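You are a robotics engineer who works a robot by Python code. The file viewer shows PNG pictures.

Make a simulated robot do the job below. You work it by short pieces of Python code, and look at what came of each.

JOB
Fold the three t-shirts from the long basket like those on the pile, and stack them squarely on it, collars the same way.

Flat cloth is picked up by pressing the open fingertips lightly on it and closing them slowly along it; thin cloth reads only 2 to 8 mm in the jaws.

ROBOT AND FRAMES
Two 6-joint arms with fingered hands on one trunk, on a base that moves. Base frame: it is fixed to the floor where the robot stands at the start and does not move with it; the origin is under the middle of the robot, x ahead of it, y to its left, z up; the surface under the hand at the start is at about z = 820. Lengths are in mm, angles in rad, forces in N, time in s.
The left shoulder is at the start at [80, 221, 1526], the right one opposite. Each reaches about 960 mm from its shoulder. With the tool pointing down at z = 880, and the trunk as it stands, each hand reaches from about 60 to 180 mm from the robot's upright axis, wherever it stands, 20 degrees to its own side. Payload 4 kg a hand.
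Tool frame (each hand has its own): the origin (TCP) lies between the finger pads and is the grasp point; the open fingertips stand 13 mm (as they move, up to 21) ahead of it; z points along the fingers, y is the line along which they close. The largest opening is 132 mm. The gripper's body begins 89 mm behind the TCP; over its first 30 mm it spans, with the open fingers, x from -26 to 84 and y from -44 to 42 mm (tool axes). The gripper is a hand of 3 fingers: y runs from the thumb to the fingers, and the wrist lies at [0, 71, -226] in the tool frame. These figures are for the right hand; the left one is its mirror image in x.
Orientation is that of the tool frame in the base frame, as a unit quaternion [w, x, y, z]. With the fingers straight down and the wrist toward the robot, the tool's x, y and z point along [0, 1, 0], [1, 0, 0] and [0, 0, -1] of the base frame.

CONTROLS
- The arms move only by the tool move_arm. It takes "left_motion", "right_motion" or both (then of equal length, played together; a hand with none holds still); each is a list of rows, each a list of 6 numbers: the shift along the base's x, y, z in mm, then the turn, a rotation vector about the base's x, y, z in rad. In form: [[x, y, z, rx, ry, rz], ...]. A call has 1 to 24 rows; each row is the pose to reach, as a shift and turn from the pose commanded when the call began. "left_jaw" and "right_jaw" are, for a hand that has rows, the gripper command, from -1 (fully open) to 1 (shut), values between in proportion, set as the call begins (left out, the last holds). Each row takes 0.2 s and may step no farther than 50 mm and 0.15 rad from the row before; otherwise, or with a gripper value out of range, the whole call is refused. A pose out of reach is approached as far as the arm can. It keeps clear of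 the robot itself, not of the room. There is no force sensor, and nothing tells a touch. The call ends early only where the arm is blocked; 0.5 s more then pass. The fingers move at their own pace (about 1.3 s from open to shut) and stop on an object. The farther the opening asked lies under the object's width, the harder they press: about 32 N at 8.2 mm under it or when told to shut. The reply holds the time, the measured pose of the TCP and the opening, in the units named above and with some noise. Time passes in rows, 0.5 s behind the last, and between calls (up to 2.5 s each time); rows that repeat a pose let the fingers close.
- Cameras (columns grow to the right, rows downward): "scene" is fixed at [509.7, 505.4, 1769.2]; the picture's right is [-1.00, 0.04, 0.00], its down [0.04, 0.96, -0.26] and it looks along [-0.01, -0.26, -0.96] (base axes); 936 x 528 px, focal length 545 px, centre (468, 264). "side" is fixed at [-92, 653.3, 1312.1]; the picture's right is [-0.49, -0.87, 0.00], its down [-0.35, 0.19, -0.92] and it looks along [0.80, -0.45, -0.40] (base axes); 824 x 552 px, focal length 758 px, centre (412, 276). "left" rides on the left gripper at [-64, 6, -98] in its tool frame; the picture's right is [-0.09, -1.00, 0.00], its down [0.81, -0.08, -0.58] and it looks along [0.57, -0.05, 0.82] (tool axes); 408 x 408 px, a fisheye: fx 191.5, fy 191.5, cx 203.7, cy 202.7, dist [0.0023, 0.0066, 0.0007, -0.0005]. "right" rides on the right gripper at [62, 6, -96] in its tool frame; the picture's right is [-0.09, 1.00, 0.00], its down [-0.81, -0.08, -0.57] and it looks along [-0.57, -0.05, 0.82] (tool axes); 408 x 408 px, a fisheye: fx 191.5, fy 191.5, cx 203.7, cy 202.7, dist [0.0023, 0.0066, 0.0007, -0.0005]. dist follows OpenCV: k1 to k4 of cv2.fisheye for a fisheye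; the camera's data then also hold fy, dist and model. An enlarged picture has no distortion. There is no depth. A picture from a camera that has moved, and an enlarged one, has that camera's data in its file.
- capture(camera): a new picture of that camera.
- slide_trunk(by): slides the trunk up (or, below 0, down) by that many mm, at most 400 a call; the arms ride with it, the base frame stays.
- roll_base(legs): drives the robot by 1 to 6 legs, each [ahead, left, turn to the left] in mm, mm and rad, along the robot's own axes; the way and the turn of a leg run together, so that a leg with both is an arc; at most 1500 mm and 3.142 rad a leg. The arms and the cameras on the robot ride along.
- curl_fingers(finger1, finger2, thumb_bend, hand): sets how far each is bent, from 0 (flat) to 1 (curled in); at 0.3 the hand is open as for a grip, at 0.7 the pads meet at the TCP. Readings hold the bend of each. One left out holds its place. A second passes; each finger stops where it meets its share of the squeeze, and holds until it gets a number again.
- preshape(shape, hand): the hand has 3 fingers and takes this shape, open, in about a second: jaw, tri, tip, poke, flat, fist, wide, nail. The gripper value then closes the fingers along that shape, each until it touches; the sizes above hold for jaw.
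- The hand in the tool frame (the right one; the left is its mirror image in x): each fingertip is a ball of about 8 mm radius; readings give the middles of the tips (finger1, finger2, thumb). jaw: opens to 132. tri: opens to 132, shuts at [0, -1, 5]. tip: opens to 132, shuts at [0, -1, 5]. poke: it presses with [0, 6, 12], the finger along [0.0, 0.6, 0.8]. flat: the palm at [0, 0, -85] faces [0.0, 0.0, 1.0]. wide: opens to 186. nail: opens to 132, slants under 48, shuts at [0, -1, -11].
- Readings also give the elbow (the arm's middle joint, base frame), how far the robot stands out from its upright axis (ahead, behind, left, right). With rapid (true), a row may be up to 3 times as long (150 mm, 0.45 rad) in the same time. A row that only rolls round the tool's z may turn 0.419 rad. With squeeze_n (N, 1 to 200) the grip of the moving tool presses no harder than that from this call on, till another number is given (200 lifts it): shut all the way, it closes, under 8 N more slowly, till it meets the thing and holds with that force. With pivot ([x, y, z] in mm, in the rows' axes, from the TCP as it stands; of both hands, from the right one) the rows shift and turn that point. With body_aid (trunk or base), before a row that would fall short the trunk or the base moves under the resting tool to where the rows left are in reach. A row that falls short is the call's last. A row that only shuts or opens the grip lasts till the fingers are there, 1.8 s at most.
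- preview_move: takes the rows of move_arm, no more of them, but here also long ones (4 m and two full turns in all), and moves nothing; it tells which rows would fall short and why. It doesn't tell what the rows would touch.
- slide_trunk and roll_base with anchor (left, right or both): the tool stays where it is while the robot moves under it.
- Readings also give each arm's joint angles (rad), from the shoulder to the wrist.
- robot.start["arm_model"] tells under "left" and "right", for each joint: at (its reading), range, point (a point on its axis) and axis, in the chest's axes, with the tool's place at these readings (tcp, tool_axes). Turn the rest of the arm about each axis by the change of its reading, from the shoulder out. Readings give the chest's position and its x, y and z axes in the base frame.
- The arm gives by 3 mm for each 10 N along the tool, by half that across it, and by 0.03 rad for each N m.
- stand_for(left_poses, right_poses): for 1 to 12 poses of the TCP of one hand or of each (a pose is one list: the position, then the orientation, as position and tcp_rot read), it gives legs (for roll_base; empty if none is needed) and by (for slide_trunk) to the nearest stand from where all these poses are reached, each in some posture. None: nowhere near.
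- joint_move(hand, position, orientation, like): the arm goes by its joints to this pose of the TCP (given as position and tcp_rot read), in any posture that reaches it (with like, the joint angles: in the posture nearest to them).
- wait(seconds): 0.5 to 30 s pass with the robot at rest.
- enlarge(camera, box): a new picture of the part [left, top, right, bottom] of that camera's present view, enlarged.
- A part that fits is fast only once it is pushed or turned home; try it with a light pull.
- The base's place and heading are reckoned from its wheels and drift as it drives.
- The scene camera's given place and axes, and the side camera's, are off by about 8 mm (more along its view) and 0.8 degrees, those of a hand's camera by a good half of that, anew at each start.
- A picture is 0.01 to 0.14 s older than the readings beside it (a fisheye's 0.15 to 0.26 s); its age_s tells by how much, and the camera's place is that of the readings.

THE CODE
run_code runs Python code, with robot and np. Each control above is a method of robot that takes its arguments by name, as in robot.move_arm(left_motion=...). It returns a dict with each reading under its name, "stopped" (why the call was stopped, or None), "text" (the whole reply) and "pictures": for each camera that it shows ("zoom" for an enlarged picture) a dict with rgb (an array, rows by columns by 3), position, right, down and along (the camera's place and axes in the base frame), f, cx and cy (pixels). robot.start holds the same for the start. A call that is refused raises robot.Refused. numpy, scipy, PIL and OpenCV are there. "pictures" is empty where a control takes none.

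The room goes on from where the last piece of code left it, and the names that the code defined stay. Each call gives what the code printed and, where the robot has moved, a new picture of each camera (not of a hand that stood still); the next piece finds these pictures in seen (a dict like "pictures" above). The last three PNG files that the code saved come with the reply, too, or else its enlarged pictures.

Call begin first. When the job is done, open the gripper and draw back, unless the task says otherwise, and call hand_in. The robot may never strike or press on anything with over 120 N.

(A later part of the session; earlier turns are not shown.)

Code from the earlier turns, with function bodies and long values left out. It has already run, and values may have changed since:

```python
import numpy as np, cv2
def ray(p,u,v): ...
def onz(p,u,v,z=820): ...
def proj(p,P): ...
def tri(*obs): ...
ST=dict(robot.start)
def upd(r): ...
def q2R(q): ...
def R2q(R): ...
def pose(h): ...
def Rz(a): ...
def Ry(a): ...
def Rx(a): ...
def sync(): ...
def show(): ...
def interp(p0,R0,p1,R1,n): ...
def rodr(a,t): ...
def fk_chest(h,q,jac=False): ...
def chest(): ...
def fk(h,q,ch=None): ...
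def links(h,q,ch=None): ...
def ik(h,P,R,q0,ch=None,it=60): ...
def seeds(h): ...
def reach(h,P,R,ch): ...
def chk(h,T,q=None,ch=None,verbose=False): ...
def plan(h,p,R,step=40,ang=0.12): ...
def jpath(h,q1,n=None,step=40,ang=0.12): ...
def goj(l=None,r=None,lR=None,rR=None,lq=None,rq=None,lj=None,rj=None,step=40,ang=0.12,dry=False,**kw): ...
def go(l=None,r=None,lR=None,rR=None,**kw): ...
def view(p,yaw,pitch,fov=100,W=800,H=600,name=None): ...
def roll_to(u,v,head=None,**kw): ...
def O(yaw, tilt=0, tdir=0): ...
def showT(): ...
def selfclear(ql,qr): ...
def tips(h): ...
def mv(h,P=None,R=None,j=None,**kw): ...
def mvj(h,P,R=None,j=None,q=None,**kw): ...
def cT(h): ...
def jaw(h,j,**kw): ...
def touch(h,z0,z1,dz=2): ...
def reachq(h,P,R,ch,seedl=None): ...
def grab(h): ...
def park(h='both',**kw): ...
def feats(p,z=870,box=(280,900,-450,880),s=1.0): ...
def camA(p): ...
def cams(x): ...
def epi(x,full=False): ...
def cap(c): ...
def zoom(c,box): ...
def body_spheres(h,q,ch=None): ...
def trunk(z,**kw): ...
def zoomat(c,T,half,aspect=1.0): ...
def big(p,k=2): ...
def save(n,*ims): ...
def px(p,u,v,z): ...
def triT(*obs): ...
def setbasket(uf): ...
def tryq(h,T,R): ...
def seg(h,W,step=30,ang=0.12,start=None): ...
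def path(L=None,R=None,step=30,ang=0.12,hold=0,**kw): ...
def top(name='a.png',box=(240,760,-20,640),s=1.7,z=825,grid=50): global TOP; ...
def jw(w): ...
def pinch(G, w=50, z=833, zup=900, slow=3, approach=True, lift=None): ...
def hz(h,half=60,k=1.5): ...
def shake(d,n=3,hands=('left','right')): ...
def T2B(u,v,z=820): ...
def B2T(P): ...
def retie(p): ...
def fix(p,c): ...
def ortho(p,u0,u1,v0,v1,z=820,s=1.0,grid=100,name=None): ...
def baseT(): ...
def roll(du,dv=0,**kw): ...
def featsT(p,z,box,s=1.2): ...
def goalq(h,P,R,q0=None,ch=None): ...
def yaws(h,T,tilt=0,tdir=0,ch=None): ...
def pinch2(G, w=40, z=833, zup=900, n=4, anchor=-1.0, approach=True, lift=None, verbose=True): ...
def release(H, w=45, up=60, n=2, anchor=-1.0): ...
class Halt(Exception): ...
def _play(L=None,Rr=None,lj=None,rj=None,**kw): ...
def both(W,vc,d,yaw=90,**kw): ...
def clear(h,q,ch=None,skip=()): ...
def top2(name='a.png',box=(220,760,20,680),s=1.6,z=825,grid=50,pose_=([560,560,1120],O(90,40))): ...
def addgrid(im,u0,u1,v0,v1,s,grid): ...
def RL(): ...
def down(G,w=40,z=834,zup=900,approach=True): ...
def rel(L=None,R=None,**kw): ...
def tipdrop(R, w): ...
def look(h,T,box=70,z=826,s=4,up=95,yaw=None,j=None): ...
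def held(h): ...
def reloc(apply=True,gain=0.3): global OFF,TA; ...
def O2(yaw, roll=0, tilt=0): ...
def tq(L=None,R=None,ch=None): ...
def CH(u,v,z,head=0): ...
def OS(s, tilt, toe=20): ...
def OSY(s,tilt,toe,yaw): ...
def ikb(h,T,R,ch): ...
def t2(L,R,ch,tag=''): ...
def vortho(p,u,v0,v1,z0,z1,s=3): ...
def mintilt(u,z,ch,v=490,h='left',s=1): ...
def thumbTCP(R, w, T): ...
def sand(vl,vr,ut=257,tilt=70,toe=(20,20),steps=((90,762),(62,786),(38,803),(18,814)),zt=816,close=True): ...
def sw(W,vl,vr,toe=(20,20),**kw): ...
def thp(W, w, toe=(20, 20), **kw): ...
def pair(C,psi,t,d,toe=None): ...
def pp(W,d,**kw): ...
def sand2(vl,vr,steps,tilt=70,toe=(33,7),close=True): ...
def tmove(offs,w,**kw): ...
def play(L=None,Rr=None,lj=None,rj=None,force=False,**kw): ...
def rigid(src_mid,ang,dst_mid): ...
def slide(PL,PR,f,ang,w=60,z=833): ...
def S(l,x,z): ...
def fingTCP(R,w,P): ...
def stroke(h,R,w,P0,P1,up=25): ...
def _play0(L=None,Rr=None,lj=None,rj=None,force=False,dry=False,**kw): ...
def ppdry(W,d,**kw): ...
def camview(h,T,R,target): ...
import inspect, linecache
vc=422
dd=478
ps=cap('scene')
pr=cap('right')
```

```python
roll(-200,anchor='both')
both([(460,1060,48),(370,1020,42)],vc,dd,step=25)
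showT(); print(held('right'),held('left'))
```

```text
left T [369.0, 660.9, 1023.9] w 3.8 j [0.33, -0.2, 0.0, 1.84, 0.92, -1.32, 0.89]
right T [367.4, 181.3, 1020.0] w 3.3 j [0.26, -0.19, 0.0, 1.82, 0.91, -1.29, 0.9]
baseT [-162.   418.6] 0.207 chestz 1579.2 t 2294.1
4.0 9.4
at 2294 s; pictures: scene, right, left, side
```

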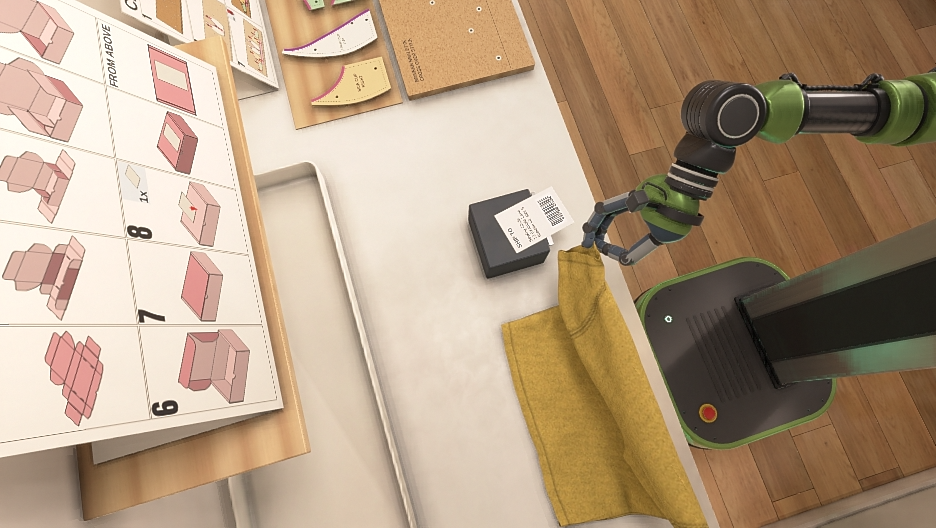

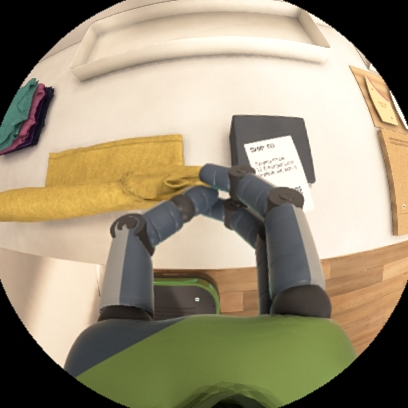

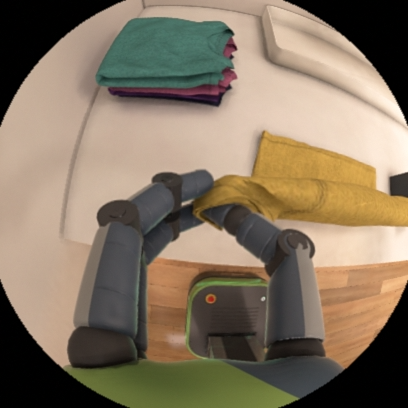

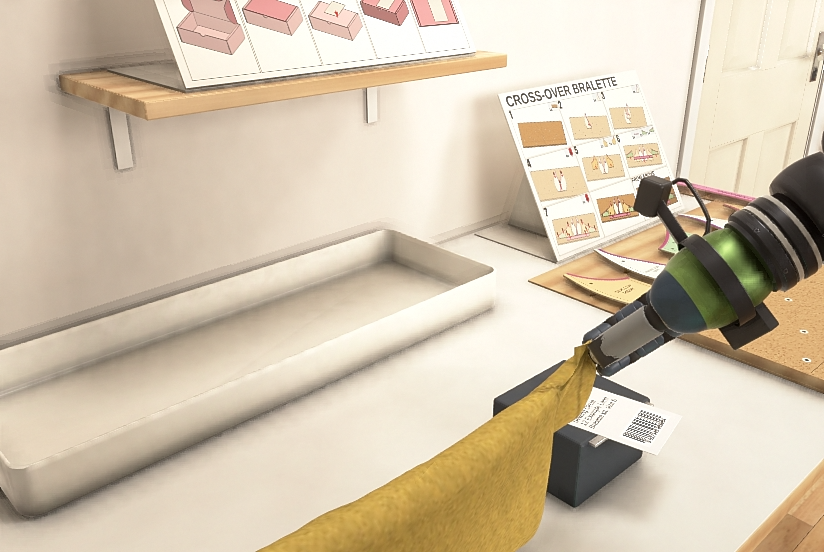

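```python
for b in (-162,-100,-60):
    print(b)
    for u,z,t in [(712,1262,66),(712,1215,64),(520,1020,46),(400,900,32),(330,850,25),(300,850,25)]:
        tq(L=([u,vc+dd/2,z],O(90,t)),R=([u,vc-dd/2,z],O(-90,t)),ch=CH(b,420,1579))
print(ST['right_fingertips'])
save('a.png',zoom('right',[130,100,310,280])['rgb'],zoomat('scene',[367,181,1020],50)['rgb'])
```

```text
-162
  left [712, 661.0, 1262] e0.000 m0.96 [0.15, 0.66, 0.0, 1.16, 1.03, -1.05, 0.79] (112, 'wrist', 'lwall')  right [712, 183.0, 1262] e0.000 m0.96 [0.14, 0.65, 0.0, 1.17, 1.02, -1.04, 0.8] (37, 'tip', 'shelf') self (358, 'elbow', 'elbow')
  left [712, 661.0, 1215] e0.000 m1.00 [0.15, 0.66, 0.0, 1.04, 1.07, -1.01, 0.7] (112, 'wrist', 'lwall')  right [712, 183.0, 1215] e0.000 m1.01 [0.14, 0.65, 0.0, 1.05, 1.06, -1.0, 0.72] (37, 'tip', 'shelf') self (358, 'elbow', 'elbow')
  left [520, 661.0, 1020] e0.000 m0.87 [0.2, 0.2, 0.0, 1.35, 0.95, -1.14, 0.83] (112, 'wrist', 'lwall')  right [520, 183.0, 1020] e0.000 m0.88 [0.19, 0.2, 0.0, 1.36, 0.95, -1.13, 0.84] (102, 'tip', 'printer') self (325, 'elbow', 'elbow')
  left [400, 661.0, 900] e0.000 m0.83 [0.25, 0.04, 0.0, 1.29, 0.9, -1.18, 0.82] (107, 'fing', 'table')  right [400, 183.0, 900] e0.000 m0.84 [0.23, 0.04, 0.0, 1.3, 0.89, -1.17, 0.84] (1, 'tip', 'printer') self (307, 'elbow', 'elbow')
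  left [330, 661.0, 850] e0.000 m0.80 [0.28, -0.04, 0.0, 1.27, 0.86, -1.21, 0.82] (60, 'fing', 'table')  right [330, 183.0, 850] e0.000 m0.81 [0.26, -0.04, 0.0, 1.28, 0.86, -1.19, 0.83] (-20, 'knuckle', 'printer') self (294, 'elbow', 'elbow')
  left [300, 661.0, 850] e0.000 m0.78 [0.31, -0.12, 0.0, 1.35, 0.85, -1.23, 0.8] (60, 'fing', 'table')  right [300, 183.0, 850] e0.000 m0.79 [0.29, -0.12, 0.0, 1.36, 0.85, -1.21, 0.82] (2, 'tip', 'printer') self (278, 'elbow', 'elbow')
-100
  left [712, 661.0, 1262] e0.000 m0.88 [0.17, 0.48, 0.0, 1.46, 0.98, -1.13, 0.9] (112, 'wrist', 'lwall')  right [712, 183.0, 1262] e0.000 m0.88 [0.16, 0.47, 0.0, 1.47, 0.97, -1.12, 0.9] (37, 'tip', 'shelf') self (350, 'elbow', 'elbow')
  left [712, 661.0, 1215] e0.000 m0.92 [0.17, 0.46, 0.0, 1.37, 1.01, -1.09, 0.82] (112, 'wrist', 'lwall')  right [712, 183.0, 1215] e0.000 m0.92 [0.16, 0.46, 0.0, 1.37, 1.0, -1.08, 0.83] (37, 'tip', 'shelf') self (348, 'elbow', 'elbow')
  left [520, 661.0, 1020] e0.001 m0.82 [0.24, 0.03, 0.0, 1.56, 0.95, -1.19, 0.84] (112, 'wrist', 'lwall')  right [520, 183.0, 1020] e0.000 m0.83 [0.22, 0.03, 0.0, 1.57, 0.94, -1.18, 0.85] (102, 'tip', 'printer') self (304, 'elbow', 'elbow')
  left [400, 661.0, 900] e0.000 m0.78 [0.29, -0.12, 0.0, 1.47, 0.89, -1.22, 0.8] (107, 'fing', 'table')  right [400, 183.0, 900] e0.000 m0.80 [0.27, -0.13, 0.0, 1.48, 0.89, -1.21, 0.82] (1, 'tip', 'printer') self (277, 'elbow', 'elbow')
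  left [330, 661.0, 850] e0.000 m0.76 [0.34, -0.19, 0.0, 1.42, 0.85, -1.25, 0.78] (60, 'fing', 'table')  right [330, 183.0, 850] e0.000 m0.77 [0.32, -0.2, 0.0, 1.43, 0.85, -1.23, 0.79] (-20, 'knuckle', 'printer') self (258, 'elbow', 'elbow')
  left [300, 661.0, 850] e0.000 m0.74 [0.38, -0.27, 0.0, 1.48, 0.85, -1.27, 0.74] (60, 'fing', 'table')  right [300, 183.0, 850] e0.000 m0.75 [0.36, -0.27, 0.0, 1.49, 0.85, -1.25, 0.76] (2, 'tip', 'printer') self (236, 'elbow', 'elbow')
-60
  left [712, 661.0, 1262] e0.000 m0.83 [0.19, 0.37, 0.0, 1.63, 0.97, -1.17, 0.94] (112, 'wrist', 'lwall')  right [712, 183.0, 1262] e0.000 m0.84 [0.17, 0.37, 0.0, 1.63, 0.96, -1.17, 0.95] (37, 'tip', 'shelf') self (343, 'elbow', 'elbow')
  left [712, 661.0, 1215] e0.000 m0.87 [0.18, 0.35, 0.0, 1.54, 0.99, -1.13, 0.87] (112, 'wrist', 'lwall')  right [712, 183.0, 1215] e0.000 m0.88 [0.17, 0.35, 0.0, 1.54, 0.98, -1.12, 0.88] (37, 'tip', 'shelf') self (340, 'elbow', 'elbow')
  left [520, 661.0, 1020] e0.000 m0.79 [0.26, -0.07, 0.0, 1.67, 0.95, -1.22, 0.83] (112, 'wrist', 'lwall')  right [520, 183.0, 1020] e0.000 m0.80 [0.25, -0.08, 0.0, 1.68, 0.95, -1.2, 0.85] (102, 'tip', 'printer') self (287, 'elbow', 'elbow')
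  left [400, 661.0, 900] e0.000 m0.76 [0.33, -0.22, 0.0, 1.56, 0.89, -1.25, 0.77] (107, 'fing', 'table')  right [400, 183.0, 900] e0.000 m0.77 [0.31, -0.23, 0.0, 1.57, 0.89, -1.24, 0.78] (1, 'tip', 'printer') self (253, 'elbow', 'elbow')
  left [330, 661.0, 850] e0.000 m0.73 [0.4, -0.29, 0.0, 1.5, 0.85, -1.28, 0.73] (60, 'fing', 'table')  right [330, 183.0, 850] e0.000 m0.75 [0.37, -0.29, 0.0, 1.51, 0.85, -1.26, 0.74] (-20, 'knuckle', 'printer') self (228, 'elbow', 'elbow')
  left [300, 661.0, 850] e0.000 m0.70 [0.45, -0.35, 0.0, 1.55, 0.84, -1.31, 0.68] (60, 'fing', 'table')  right [300, 183.0, 850] e0.000 m0.72 [0.43, -0.36, 0.0, 1.56, 0.84, -1.29, 0.69] (2, 'tip', 'printer') self (200, 'elbow', 'elbow')
[[12.3, 5.0, 2.3], [-11.9, 1.6, 0.5], [-0.1, 1.0, -2.3]]
at 2294 s; pictures: a.png
```

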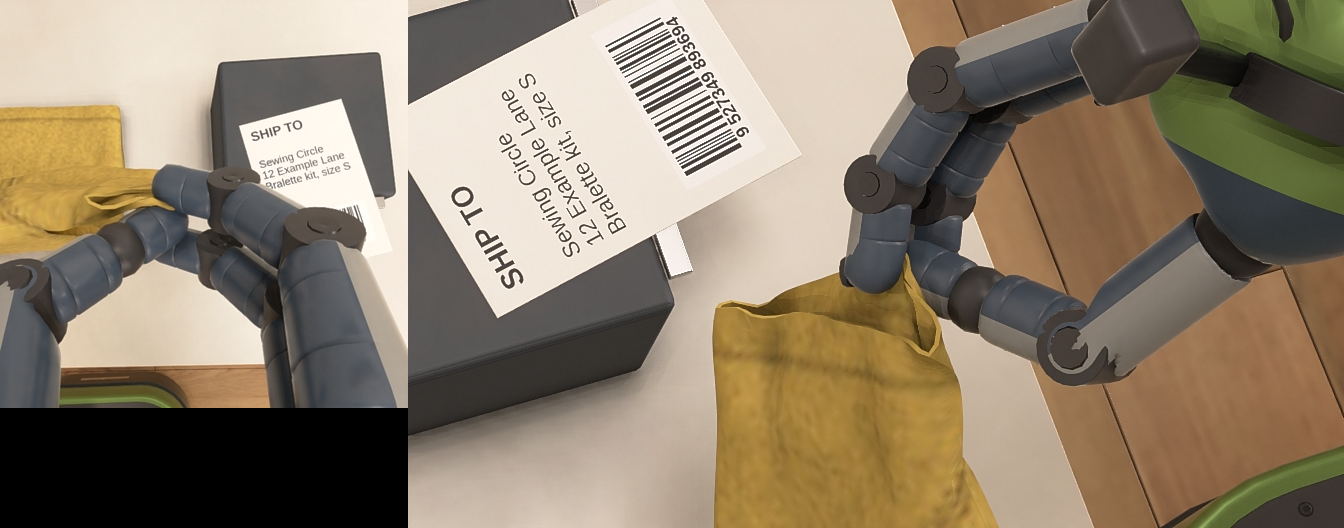

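```python
vc=425;dd=466
both([(400,1100,50),(450,1200,60),(500,1280,68),(620,1285,67),(712,1262,66)],vc,dd,step=25)
showT(); print(held('right'),held('left'))
```

```text
left T [712.0, 656.5, 1262.4] w 3.6 j [0.17, 0.61, 0.0, 1.25, 1.01, -1.07, 0.83]
right T [713.6, 190.9, 1258.5] w 3.1 j [0.11, 0.63, 0.0, 1.21, 1.01, -1.04, 0.81]
baseT [-162.   418.6] 0.207 chestz 1579.0 t 2301.5
5.2 8.7
at 2302 s; pictures: scene, right, left, side
```

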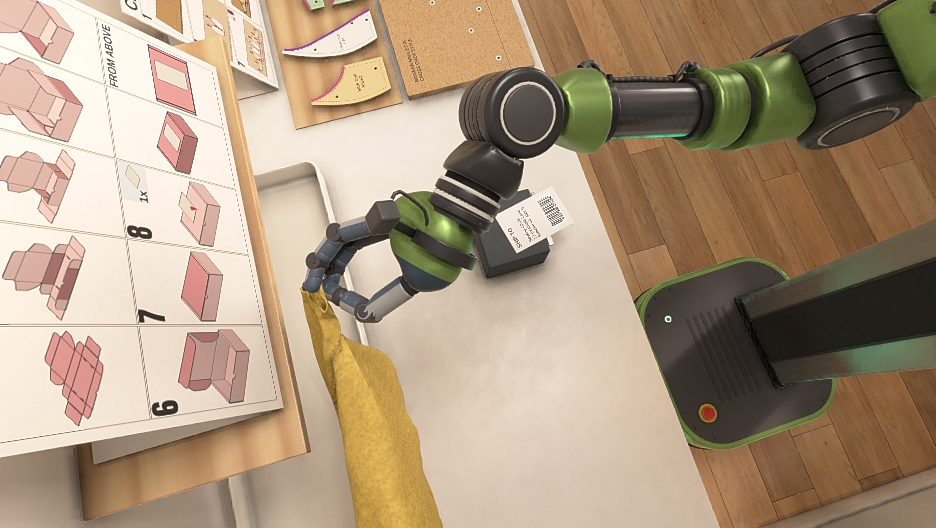

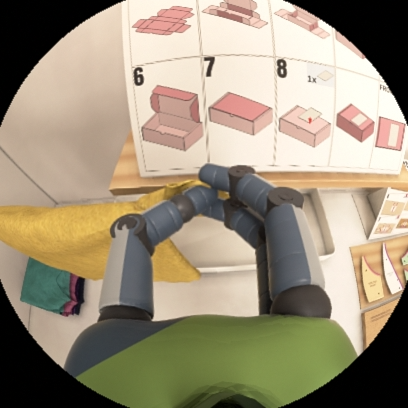

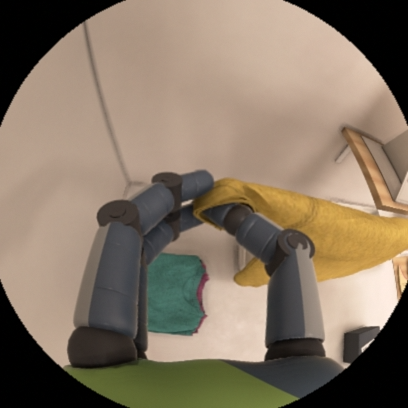

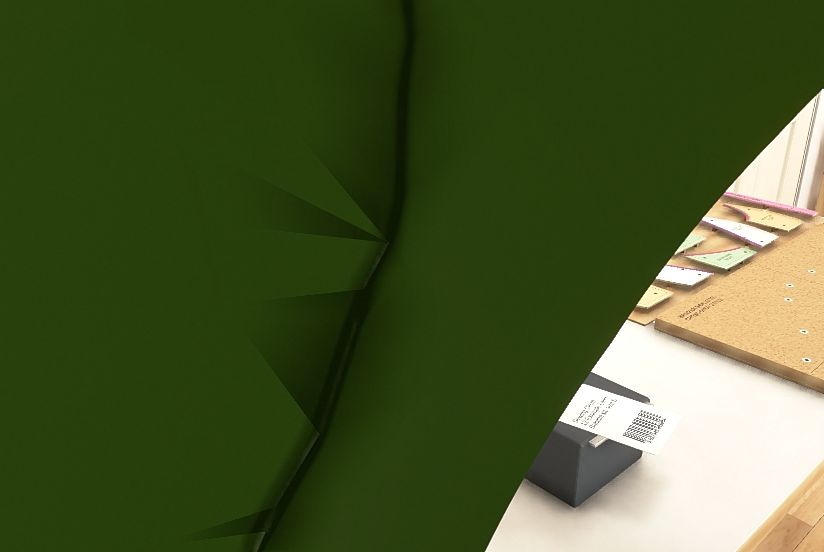

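```python
both([(712,1215,64),(690,1180,62),(610,1100,55),(530,1020,47)],vc,dd,step=25)
showT(); print(held('right'),held('left'))
```

```text
left T [531.0, 658.9, 1021.0] w 3.6 j [0.22, 0.18, 0.0, 1.38, 0.96, -1.13, 0.81]
right T [530.0, 189.3, 1020.4] w 3.1 j [0.16, 0.2, 0.0, 1.35, 0.96, -1.1, 0.82]
baseT [-162.   418.6] 0.207 chestz 1579.1 t 2307.7
4.5 8.7
at 2308 s; pictures: scene, right, left, side
```

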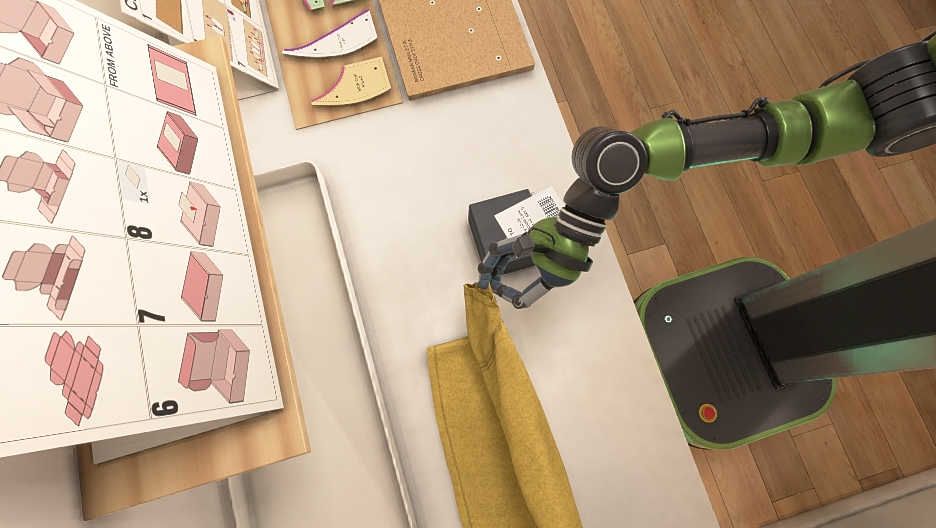

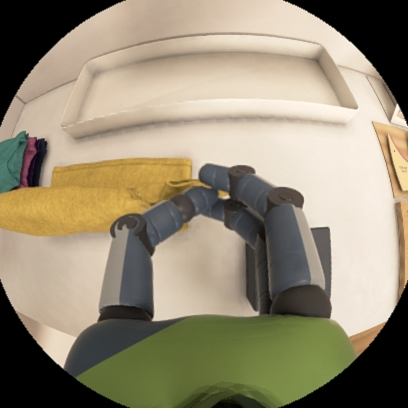

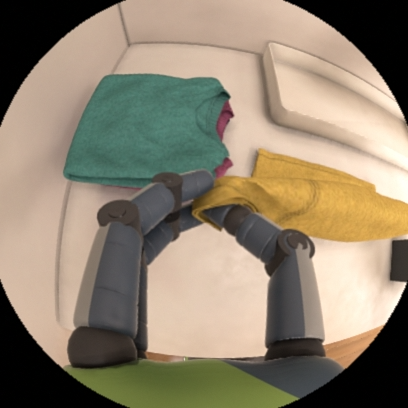

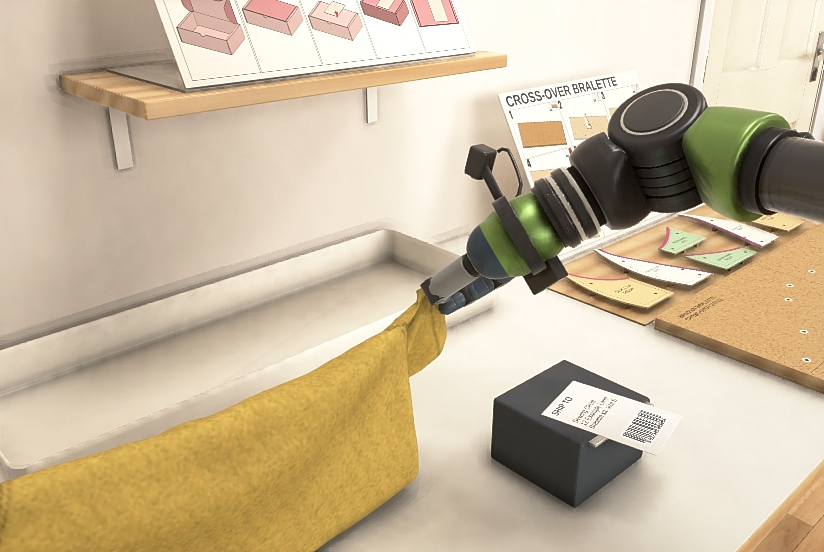

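```python
both([(450,965,42),(390,945,38),(320,925,34)],vc,dd,step=20)
showT(); print(held('right'),held('left'))
top('a.png',box=(200,720,100,680))
```

```text
left T [318.7, 656.7, 926.3] w 3.7 j [0.34, -0.23, 0.0, 1.65, 0.9, -1.27, 0.81]
right T [319.1, 190.2, 925.2] w 3.1 j [0.26, -0.22, 0.0, 1.63, 0.9, -1.23, 0.83]
baseT [-162.   418.6] 0.207 chestz 1578.4 t 2311.8
4.5 8.7
at 2312 s; pictures: scene, right, left, side, a.png
```

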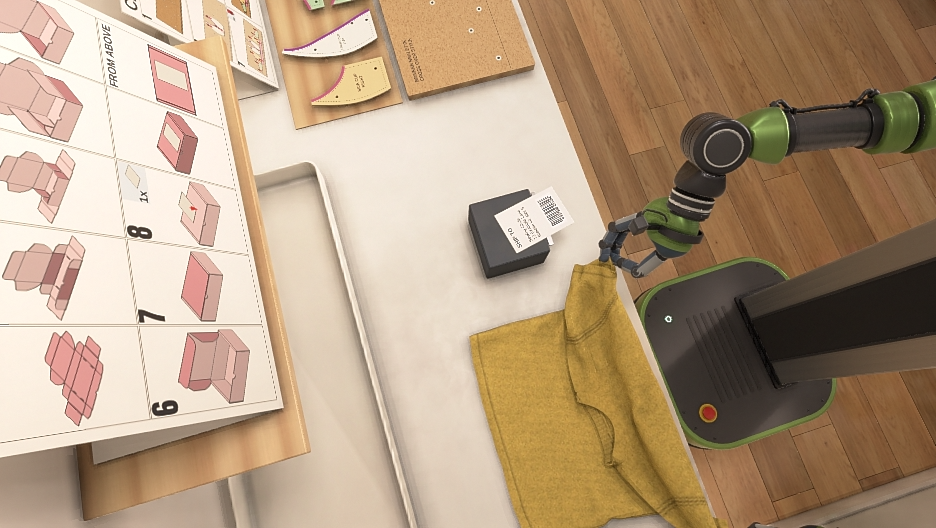

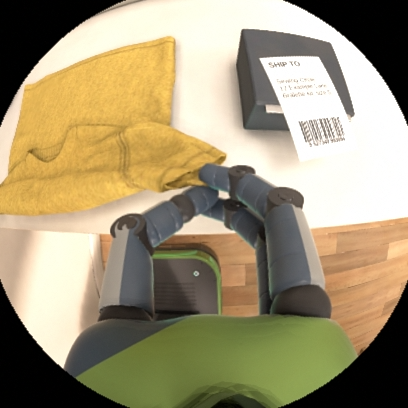

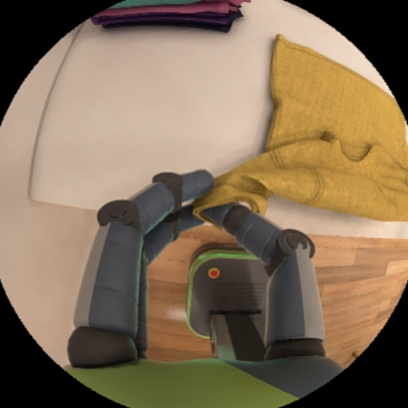

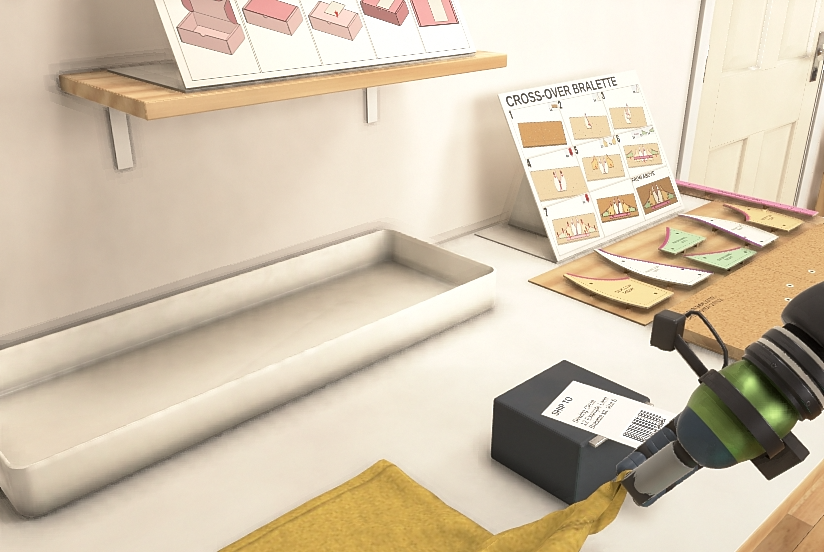

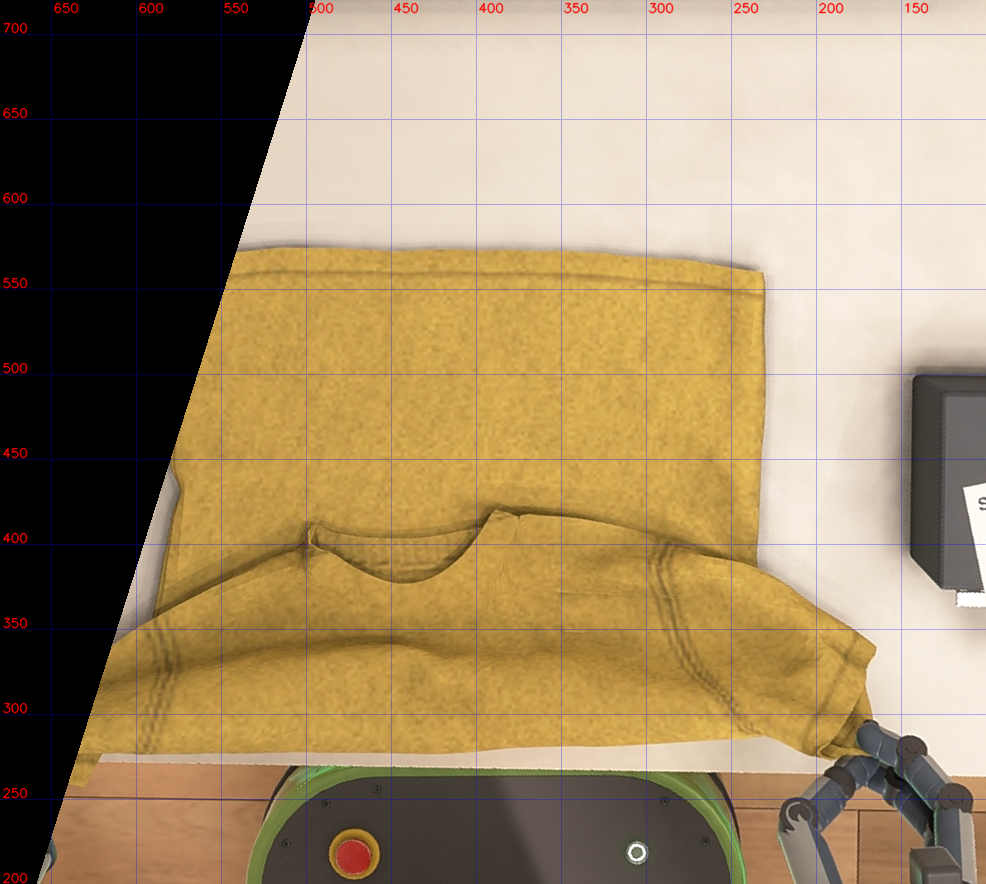

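```python
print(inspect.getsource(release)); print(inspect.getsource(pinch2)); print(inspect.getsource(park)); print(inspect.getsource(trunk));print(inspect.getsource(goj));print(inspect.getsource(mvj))
path(L=[([305,660,890],O(90,28)),([305,660,850],O(90,22))],R=[([305,198,900],O(-90,28)),([298,198,868],O(-90,22))],step=15)
rel([0,0,0],[0,0,0],lj=jw(34),rj=jw(26),hold=3)
rel([[-25,14,15],[-50,20,70]],[[-25,-2,12],[-60,0,70]],step=15)
showT()
top('a.png',box=(200,720,100,680))
```

```text
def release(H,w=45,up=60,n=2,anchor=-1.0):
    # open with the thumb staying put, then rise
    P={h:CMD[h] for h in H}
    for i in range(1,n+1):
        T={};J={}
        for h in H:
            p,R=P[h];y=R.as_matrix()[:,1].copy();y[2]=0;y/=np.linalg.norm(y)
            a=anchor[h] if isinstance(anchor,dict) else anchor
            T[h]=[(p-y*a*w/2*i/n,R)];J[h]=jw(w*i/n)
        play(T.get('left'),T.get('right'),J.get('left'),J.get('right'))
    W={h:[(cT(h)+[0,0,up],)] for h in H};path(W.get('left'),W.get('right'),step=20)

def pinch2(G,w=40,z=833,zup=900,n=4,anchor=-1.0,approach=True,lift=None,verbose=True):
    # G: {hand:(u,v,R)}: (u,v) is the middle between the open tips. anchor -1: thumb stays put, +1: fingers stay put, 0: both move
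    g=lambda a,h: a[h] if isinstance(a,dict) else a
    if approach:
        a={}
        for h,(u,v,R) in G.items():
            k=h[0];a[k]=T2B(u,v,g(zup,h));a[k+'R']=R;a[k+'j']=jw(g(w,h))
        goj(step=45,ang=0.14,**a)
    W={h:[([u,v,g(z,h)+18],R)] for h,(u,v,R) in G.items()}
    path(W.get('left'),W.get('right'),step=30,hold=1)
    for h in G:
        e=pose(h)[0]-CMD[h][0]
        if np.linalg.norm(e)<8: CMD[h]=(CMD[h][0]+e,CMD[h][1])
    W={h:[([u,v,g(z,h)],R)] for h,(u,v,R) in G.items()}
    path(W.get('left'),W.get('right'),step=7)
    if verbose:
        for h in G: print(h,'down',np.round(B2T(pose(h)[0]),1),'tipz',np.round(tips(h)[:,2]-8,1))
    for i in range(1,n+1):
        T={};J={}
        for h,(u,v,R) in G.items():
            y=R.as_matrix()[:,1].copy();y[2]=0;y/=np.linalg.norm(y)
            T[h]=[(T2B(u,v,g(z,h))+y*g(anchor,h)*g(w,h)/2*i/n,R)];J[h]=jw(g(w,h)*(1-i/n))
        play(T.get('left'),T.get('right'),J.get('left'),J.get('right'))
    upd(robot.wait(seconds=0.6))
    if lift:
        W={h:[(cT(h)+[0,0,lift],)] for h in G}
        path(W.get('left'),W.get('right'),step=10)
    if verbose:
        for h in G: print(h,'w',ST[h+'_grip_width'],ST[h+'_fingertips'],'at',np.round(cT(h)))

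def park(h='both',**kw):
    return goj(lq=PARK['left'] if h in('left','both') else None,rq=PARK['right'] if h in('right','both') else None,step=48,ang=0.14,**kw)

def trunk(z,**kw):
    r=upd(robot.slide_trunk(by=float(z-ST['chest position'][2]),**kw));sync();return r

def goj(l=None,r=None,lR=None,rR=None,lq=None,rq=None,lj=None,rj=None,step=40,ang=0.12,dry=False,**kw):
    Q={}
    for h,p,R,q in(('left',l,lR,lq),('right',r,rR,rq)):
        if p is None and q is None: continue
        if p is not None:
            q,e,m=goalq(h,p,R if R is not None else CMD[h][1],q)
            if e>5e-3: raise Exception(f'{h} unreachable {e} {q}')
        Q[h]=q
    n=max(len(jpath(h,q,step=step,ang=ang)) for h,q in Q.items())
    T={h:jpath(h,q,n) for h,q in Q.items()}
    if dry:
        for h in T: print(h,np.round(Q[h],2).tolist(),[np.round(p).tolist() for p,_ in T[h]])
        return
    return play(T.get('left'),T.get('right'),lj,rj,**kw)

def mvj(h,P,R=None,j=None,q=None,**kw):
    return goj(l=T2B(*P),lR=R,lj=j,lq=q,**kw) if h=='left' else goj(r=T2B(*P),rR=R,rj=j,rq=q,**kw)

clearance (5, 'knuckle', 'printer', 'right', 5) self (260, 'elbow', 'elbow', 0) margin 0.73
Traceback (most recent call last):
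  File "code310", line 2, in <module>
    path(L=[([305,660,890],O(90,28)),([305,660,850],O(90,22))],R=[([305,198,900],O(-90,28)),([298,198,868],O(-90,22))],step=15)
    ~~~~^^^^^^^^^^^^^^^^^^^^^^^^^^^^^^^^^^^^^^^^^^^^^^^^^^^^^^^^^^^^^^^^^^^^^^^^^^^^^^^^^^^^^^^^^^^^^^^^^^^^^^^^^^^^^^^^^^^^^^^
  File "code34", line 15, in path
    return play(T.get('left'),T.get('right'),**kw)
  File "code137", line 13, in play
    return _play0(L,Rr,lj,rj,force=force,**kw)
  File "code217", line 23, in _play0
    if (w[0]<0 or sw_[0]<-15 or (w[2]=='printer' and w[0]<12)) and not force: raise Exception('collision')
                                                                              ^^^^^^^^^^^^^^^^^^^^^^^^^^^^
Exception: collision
at 2312 s; pictures: none, as the robot has not moved
```

```python
path(L=[([305,660,890],O(90,28)),([305,660,850],O(90,22))],R=[([300,208,905],O(-90,28)),([290,214,870],O(-90,24))],step=15)
rel([0,0,0],[0,0,0],lj=jw(34),rj=jw(26),hold=3)
rel([[-25,14,15],[-50,20,70]],[[-25,-6,12],[-60,-6,70]],step=15)
showT()
top('a.png',box=(200,720,100,680))
```

```text
left T [253.6, 678.6, 922.3] w 34.6 j [0.44, -0.28, 0.0, 1.74, 0.78, -1.5, 0.92]
right T [228.3, 205.7, 939.3] w 25.2 j [0.26, -0.39, 0.0, 1.86, 0.8, -1.38, 1.02]
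baseT [-162.   418.6] 0.207 chestz 1579.4 t 2318.7
at 2319 s; pictures: scene, right, left, side, a.png
```

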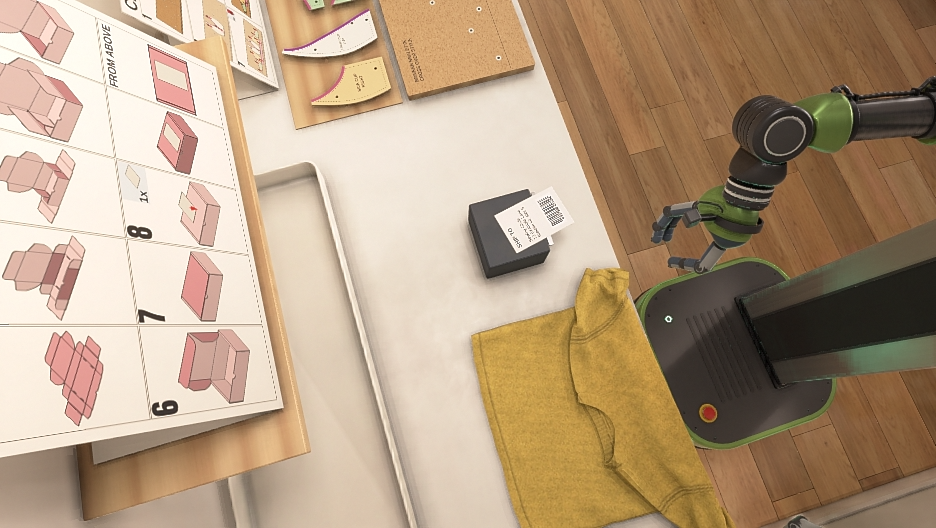

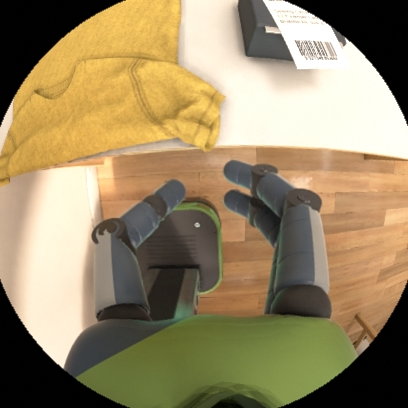

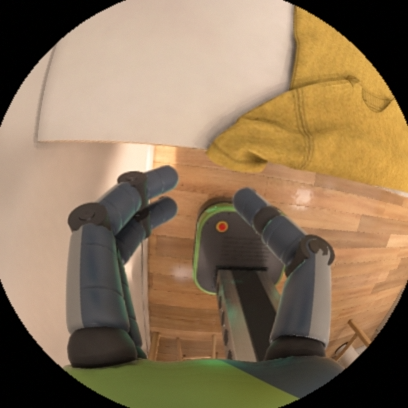

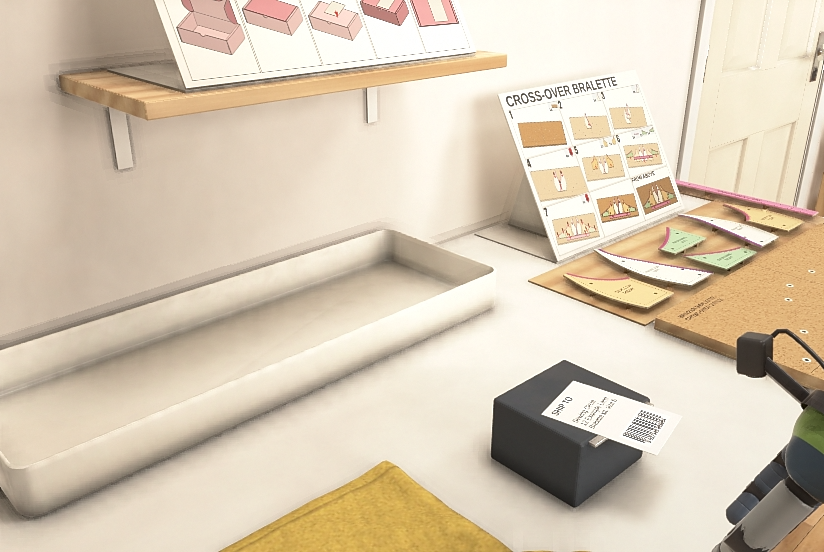

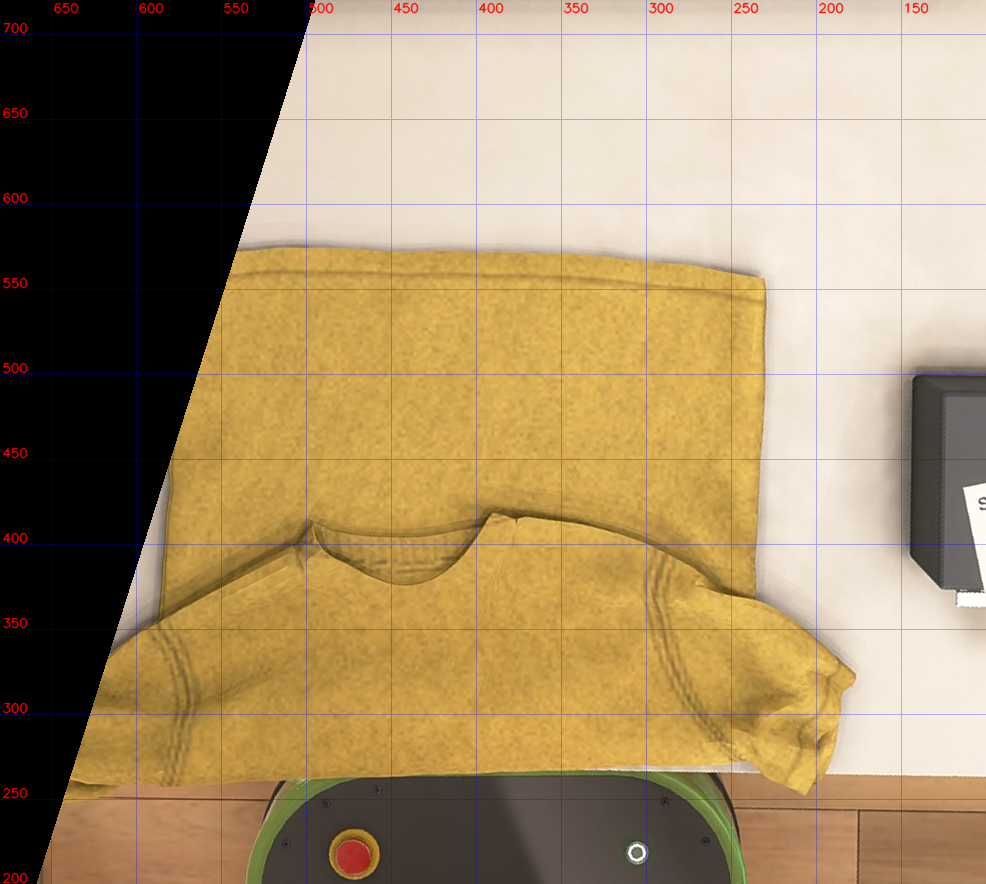

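```python
path(L=[([260,600,1030],O(90,25))],R=[([250,260,1030],O(-90,25))],step=35)
roll(60-(-162),403-418.6); trunk(1500); showT()
tq(L=([520,520,833],O(90,0)),R=([520,300,833],O(-90,0)))
tq(L=([665,510,833],O(90,0)),R=([665,290,833],O(-90,0)))
```

```text
left T [474.0, 582.9, 952.0] w 34.6 j [0.15, -0.38, 0.0, 2.12, 0.75, -1.46, 1.3]
right T [467.0, 240.4, 949.4] w 25.2 j [0.03, -0.38, 0.0, 2.11, 0.73, -1.39, 1.36]
baseT [ 57.2 400.9] 0.207 chestz 1500.4 t 2323.9
  left [520, 520, 833] e0.000 m0.55 [-0.06, 0.02, 0.0, 1.46, 0.7, -1.45, 1.57] (49, 'fing', 'table')  right [520, 300, 833] e0.000 m0.59 [-0.14, 0.04, 0.0, 1.43, 0.7, -1.42, 1.61] (49, 'fing', 'table') self (130, 'palm', 'palm')
  left [665, 510, 833] e0.000 m0.70 [-0.06, 0.49, 0.0, 0.8, 0.73, -1.31, 1.44] (25, 'cam', 'bk_f')  right [665, 290, 833] e0.000 m0.71 [-0.09, 0.52, 0.0, 0.75, 0.73, -1.3, 1.43] (25, 'cam', 'bk_f') self (130, 'palm', 'palm')
at 2324 s; pictures: scene, right, left, side
```

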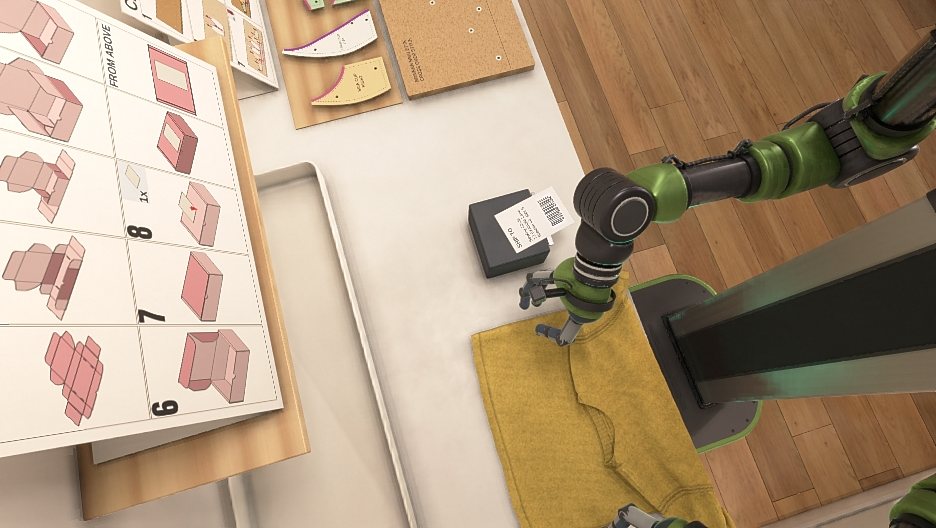

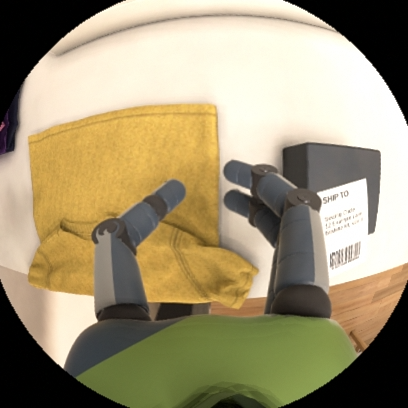

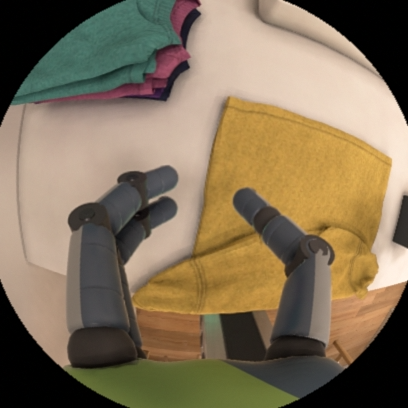

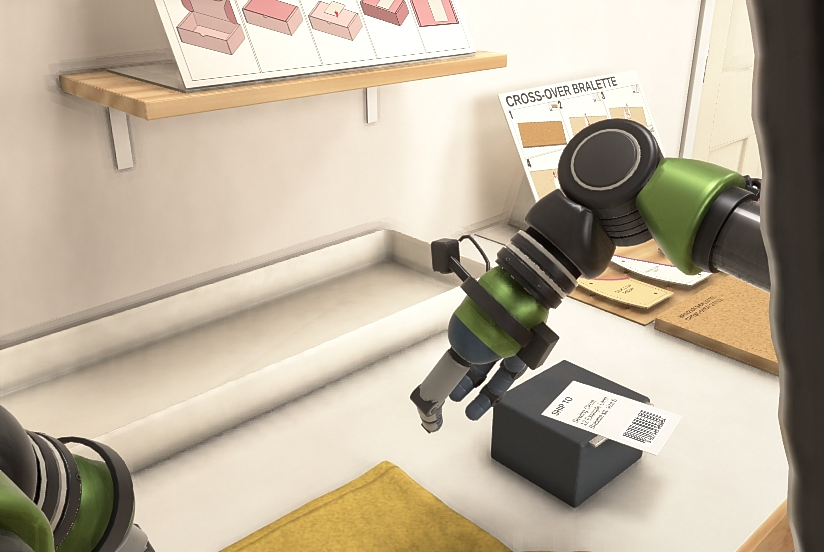

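```python
f=rigid(np.array([572,405.]),2.0,np.array([717,398.]))
print(f((515,520)),f((510,300)))
slide((515,520),(510,300),f,2.0)
path(L=[([600,560,1020],O(90,20))],R=[([560,220,1020],O(-90,20))],step=40)
park()
top2('a.png',box=(220,760,100,700))
```

```text
[656.02 510.94] [658.7 290.9]
left down [515.4 521.1 834.3] tipz [821.1 820.9 822.3]
right down [511.2 301.4 836. ] tipz [822.4 822.2 824.2]
at 2342 s; pictures: scene, right, left, side, a.png
```

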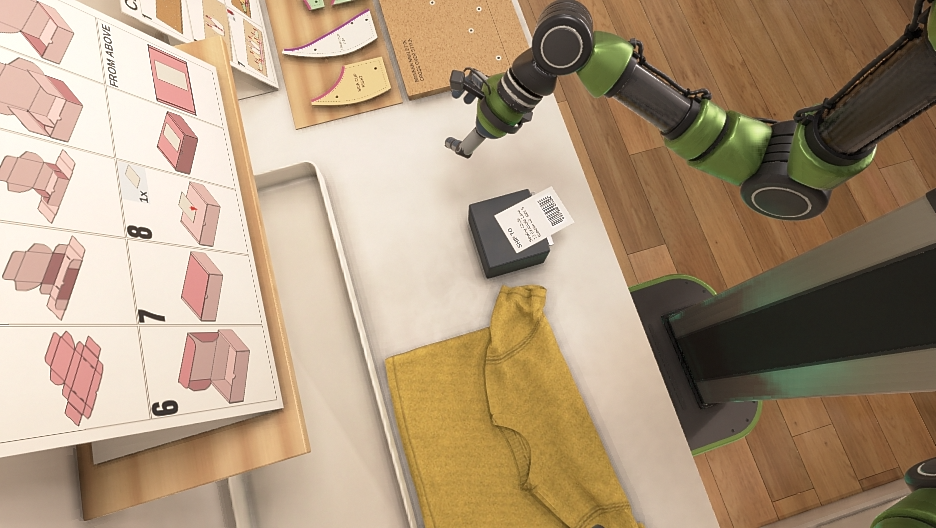

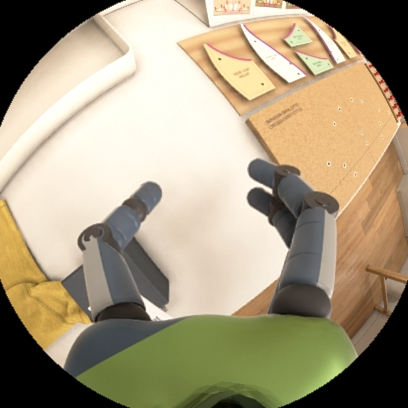

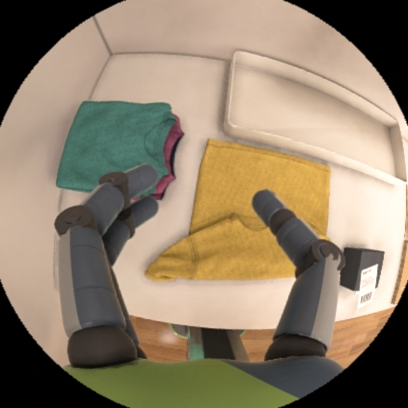

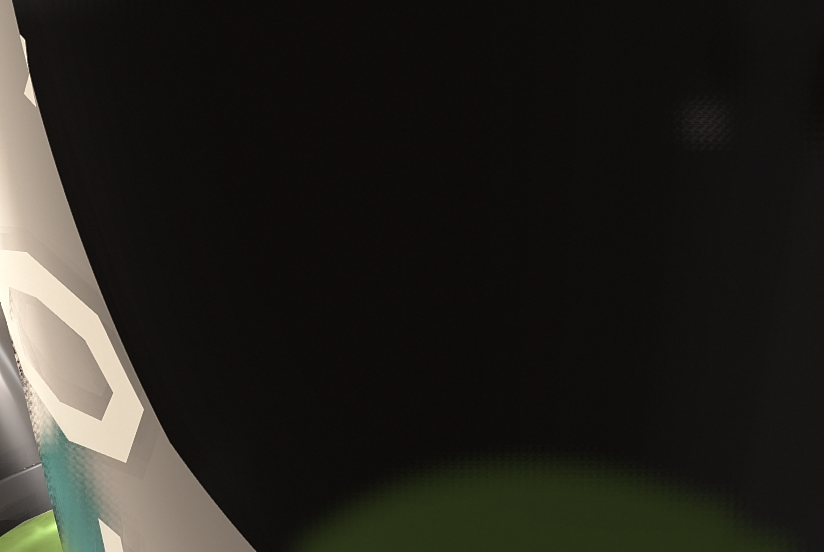

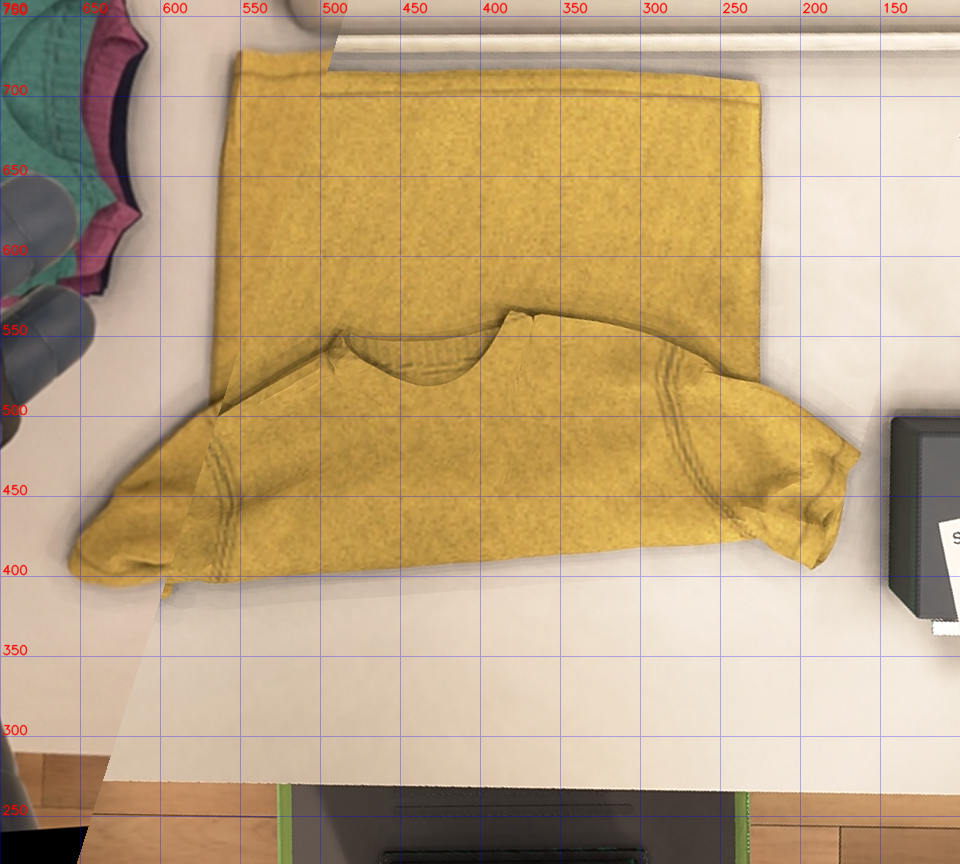

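```python
for b,cz in ((-60,1500),(-100,1500),(-130,1520)):
    print(b,cz)
    for L_,R_ in [(([510,535,838],O(15,0)),([543,310,838],O(-10,0))),(([410,535,940],O(15,15)),([415,310,955],O(-10,15))),(([285,530,850],O(5,35)),([280,318,850],O(-5,35)))]:
        tq(L=L_,R=R_,ch=CH(b,415,cz))
p=zoomat('scene',[520,400,830],110)
save('a.png',ortho(p,440,600,240,560,z=830,s=3.5,grid=20))
```

```text
-60 1500
  left [510, 535, 838] e0.001 m0.23 [-0.14, 0.72, 0.0, 0.41, 0.26, -1.78, 0.37] (54, 'fing', 'table')  right [543, 310, 838] e0.099 m0.00 [-0.17, 0.93, 0.0, 0.03, 0.21, -1.63, 0.28] (70, 'fing', 'table') self (57, 'cam', 'cam')
  left [410, 535, 940] e0.222 m0.00 [-0.2, 0.08, 0.0, 1.74, 0.3, -2.01, 0.56] (157, 'fing', 'table')  right [415, 310, 955] e0.298 m0.00 [-0.25, 0.12, 0.0, 1.75, 0.27, -2.01, 0.53] (160, 'tip', 'printer') self (40, 'cam', 'cam')
  left [285, 530, 850] e0.000 m0.47 [-0.46, -0.42, 0.0, 1.9, 0.09, -1.54, 0.53] (56, 'fing', 'table')  right [280, 318, 850] e0.000 m0.47 [-0.55, -0.4, 0.0, 1.89, 0.09, -1.54, 0.62] (57, 'fing', 'table') self (34, 'cam', 'cam')
-100 1500
  left [510, 535, 838] e0.106 m0.00 [-0.13, 0.93, 0.0, 0.03, 0.24, -1.62, 0.32] (71, 'fing', 'table')  right [543, 310, 838] e0.202 m0.00 [-0.16, 0.96, 0.0, 0.03, 0.2, -1.65, 0.28] (87, 'fing', 'table') self (67, 'cam', 'cam')
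  left [410, 535, 940] e0.192 m0.00 [-0.18, 0.19, 0.0, 1.6, 0.29, -2.01, 0.53] (156, 'fing', 'table')  right [415, 310, 955] e0.262 m0.00 [-0.23, 0.22, 0.0, 1.61, 0.25, -2.01, 0.5] (156, 'tip', 'printer') self (42, 'cam', 'cam')
  left [285, 530, 850] e0.000 m0.44 [-0.39, -0.32, 0.0, 1.83, 0.09, -1.57, 0.46] (56, 'fing', 'table')  right [280, 318, 850] e0.000 m0.44 [-0.47, -0.31, 0.0, 1.83, 0.09, -1.57, 0.54] (57, 'fing', 'table') self (34, 'cam', 'cam')
-130 1520
  left [510, 535, 838] e0.220 m0.00 [-0.13, 0.93, 0.0, 0.03, 0.23, -1.61, 0.31] (91, 'fing', 'table')  right [543, 310, 838] e0.316 m0.00 [-0.16, 0.95, 0.0, 0.03, 0.19, -1.64, 0.27] (106, 'fing', 'table') self (76, 'cam', 'cam')
  left [410, 535, 940] e0.084 m0.00 [-0.17, 0.26, 0.0, 1.43, 0.27, -2.01, 0.49] (154, 'fing', 'table')  right [415, 310, 955] e0.147 m0.00 [-0.21, 0.3, 0.0, 1.44, 0.23, -2.01, 0.46] (149, 'tip', 'printer') self (47, 'cam', 'cam')
  left [285, 530, 850] e0.000 m0.48 [-0.35, -0.24, 0.0, 1.71, 0.08, -1.53, 0.42] (56, 'fing', 'table')  right [280, 318, 850] e0.000 m0.48 [-0.43, -0.23, 0.0, 1.7, 0.09, -1.53, 0.49] (57, 'fing', 'table') self (34, 'cam', 'cam')
at 2342 s; pictures: a.png
```

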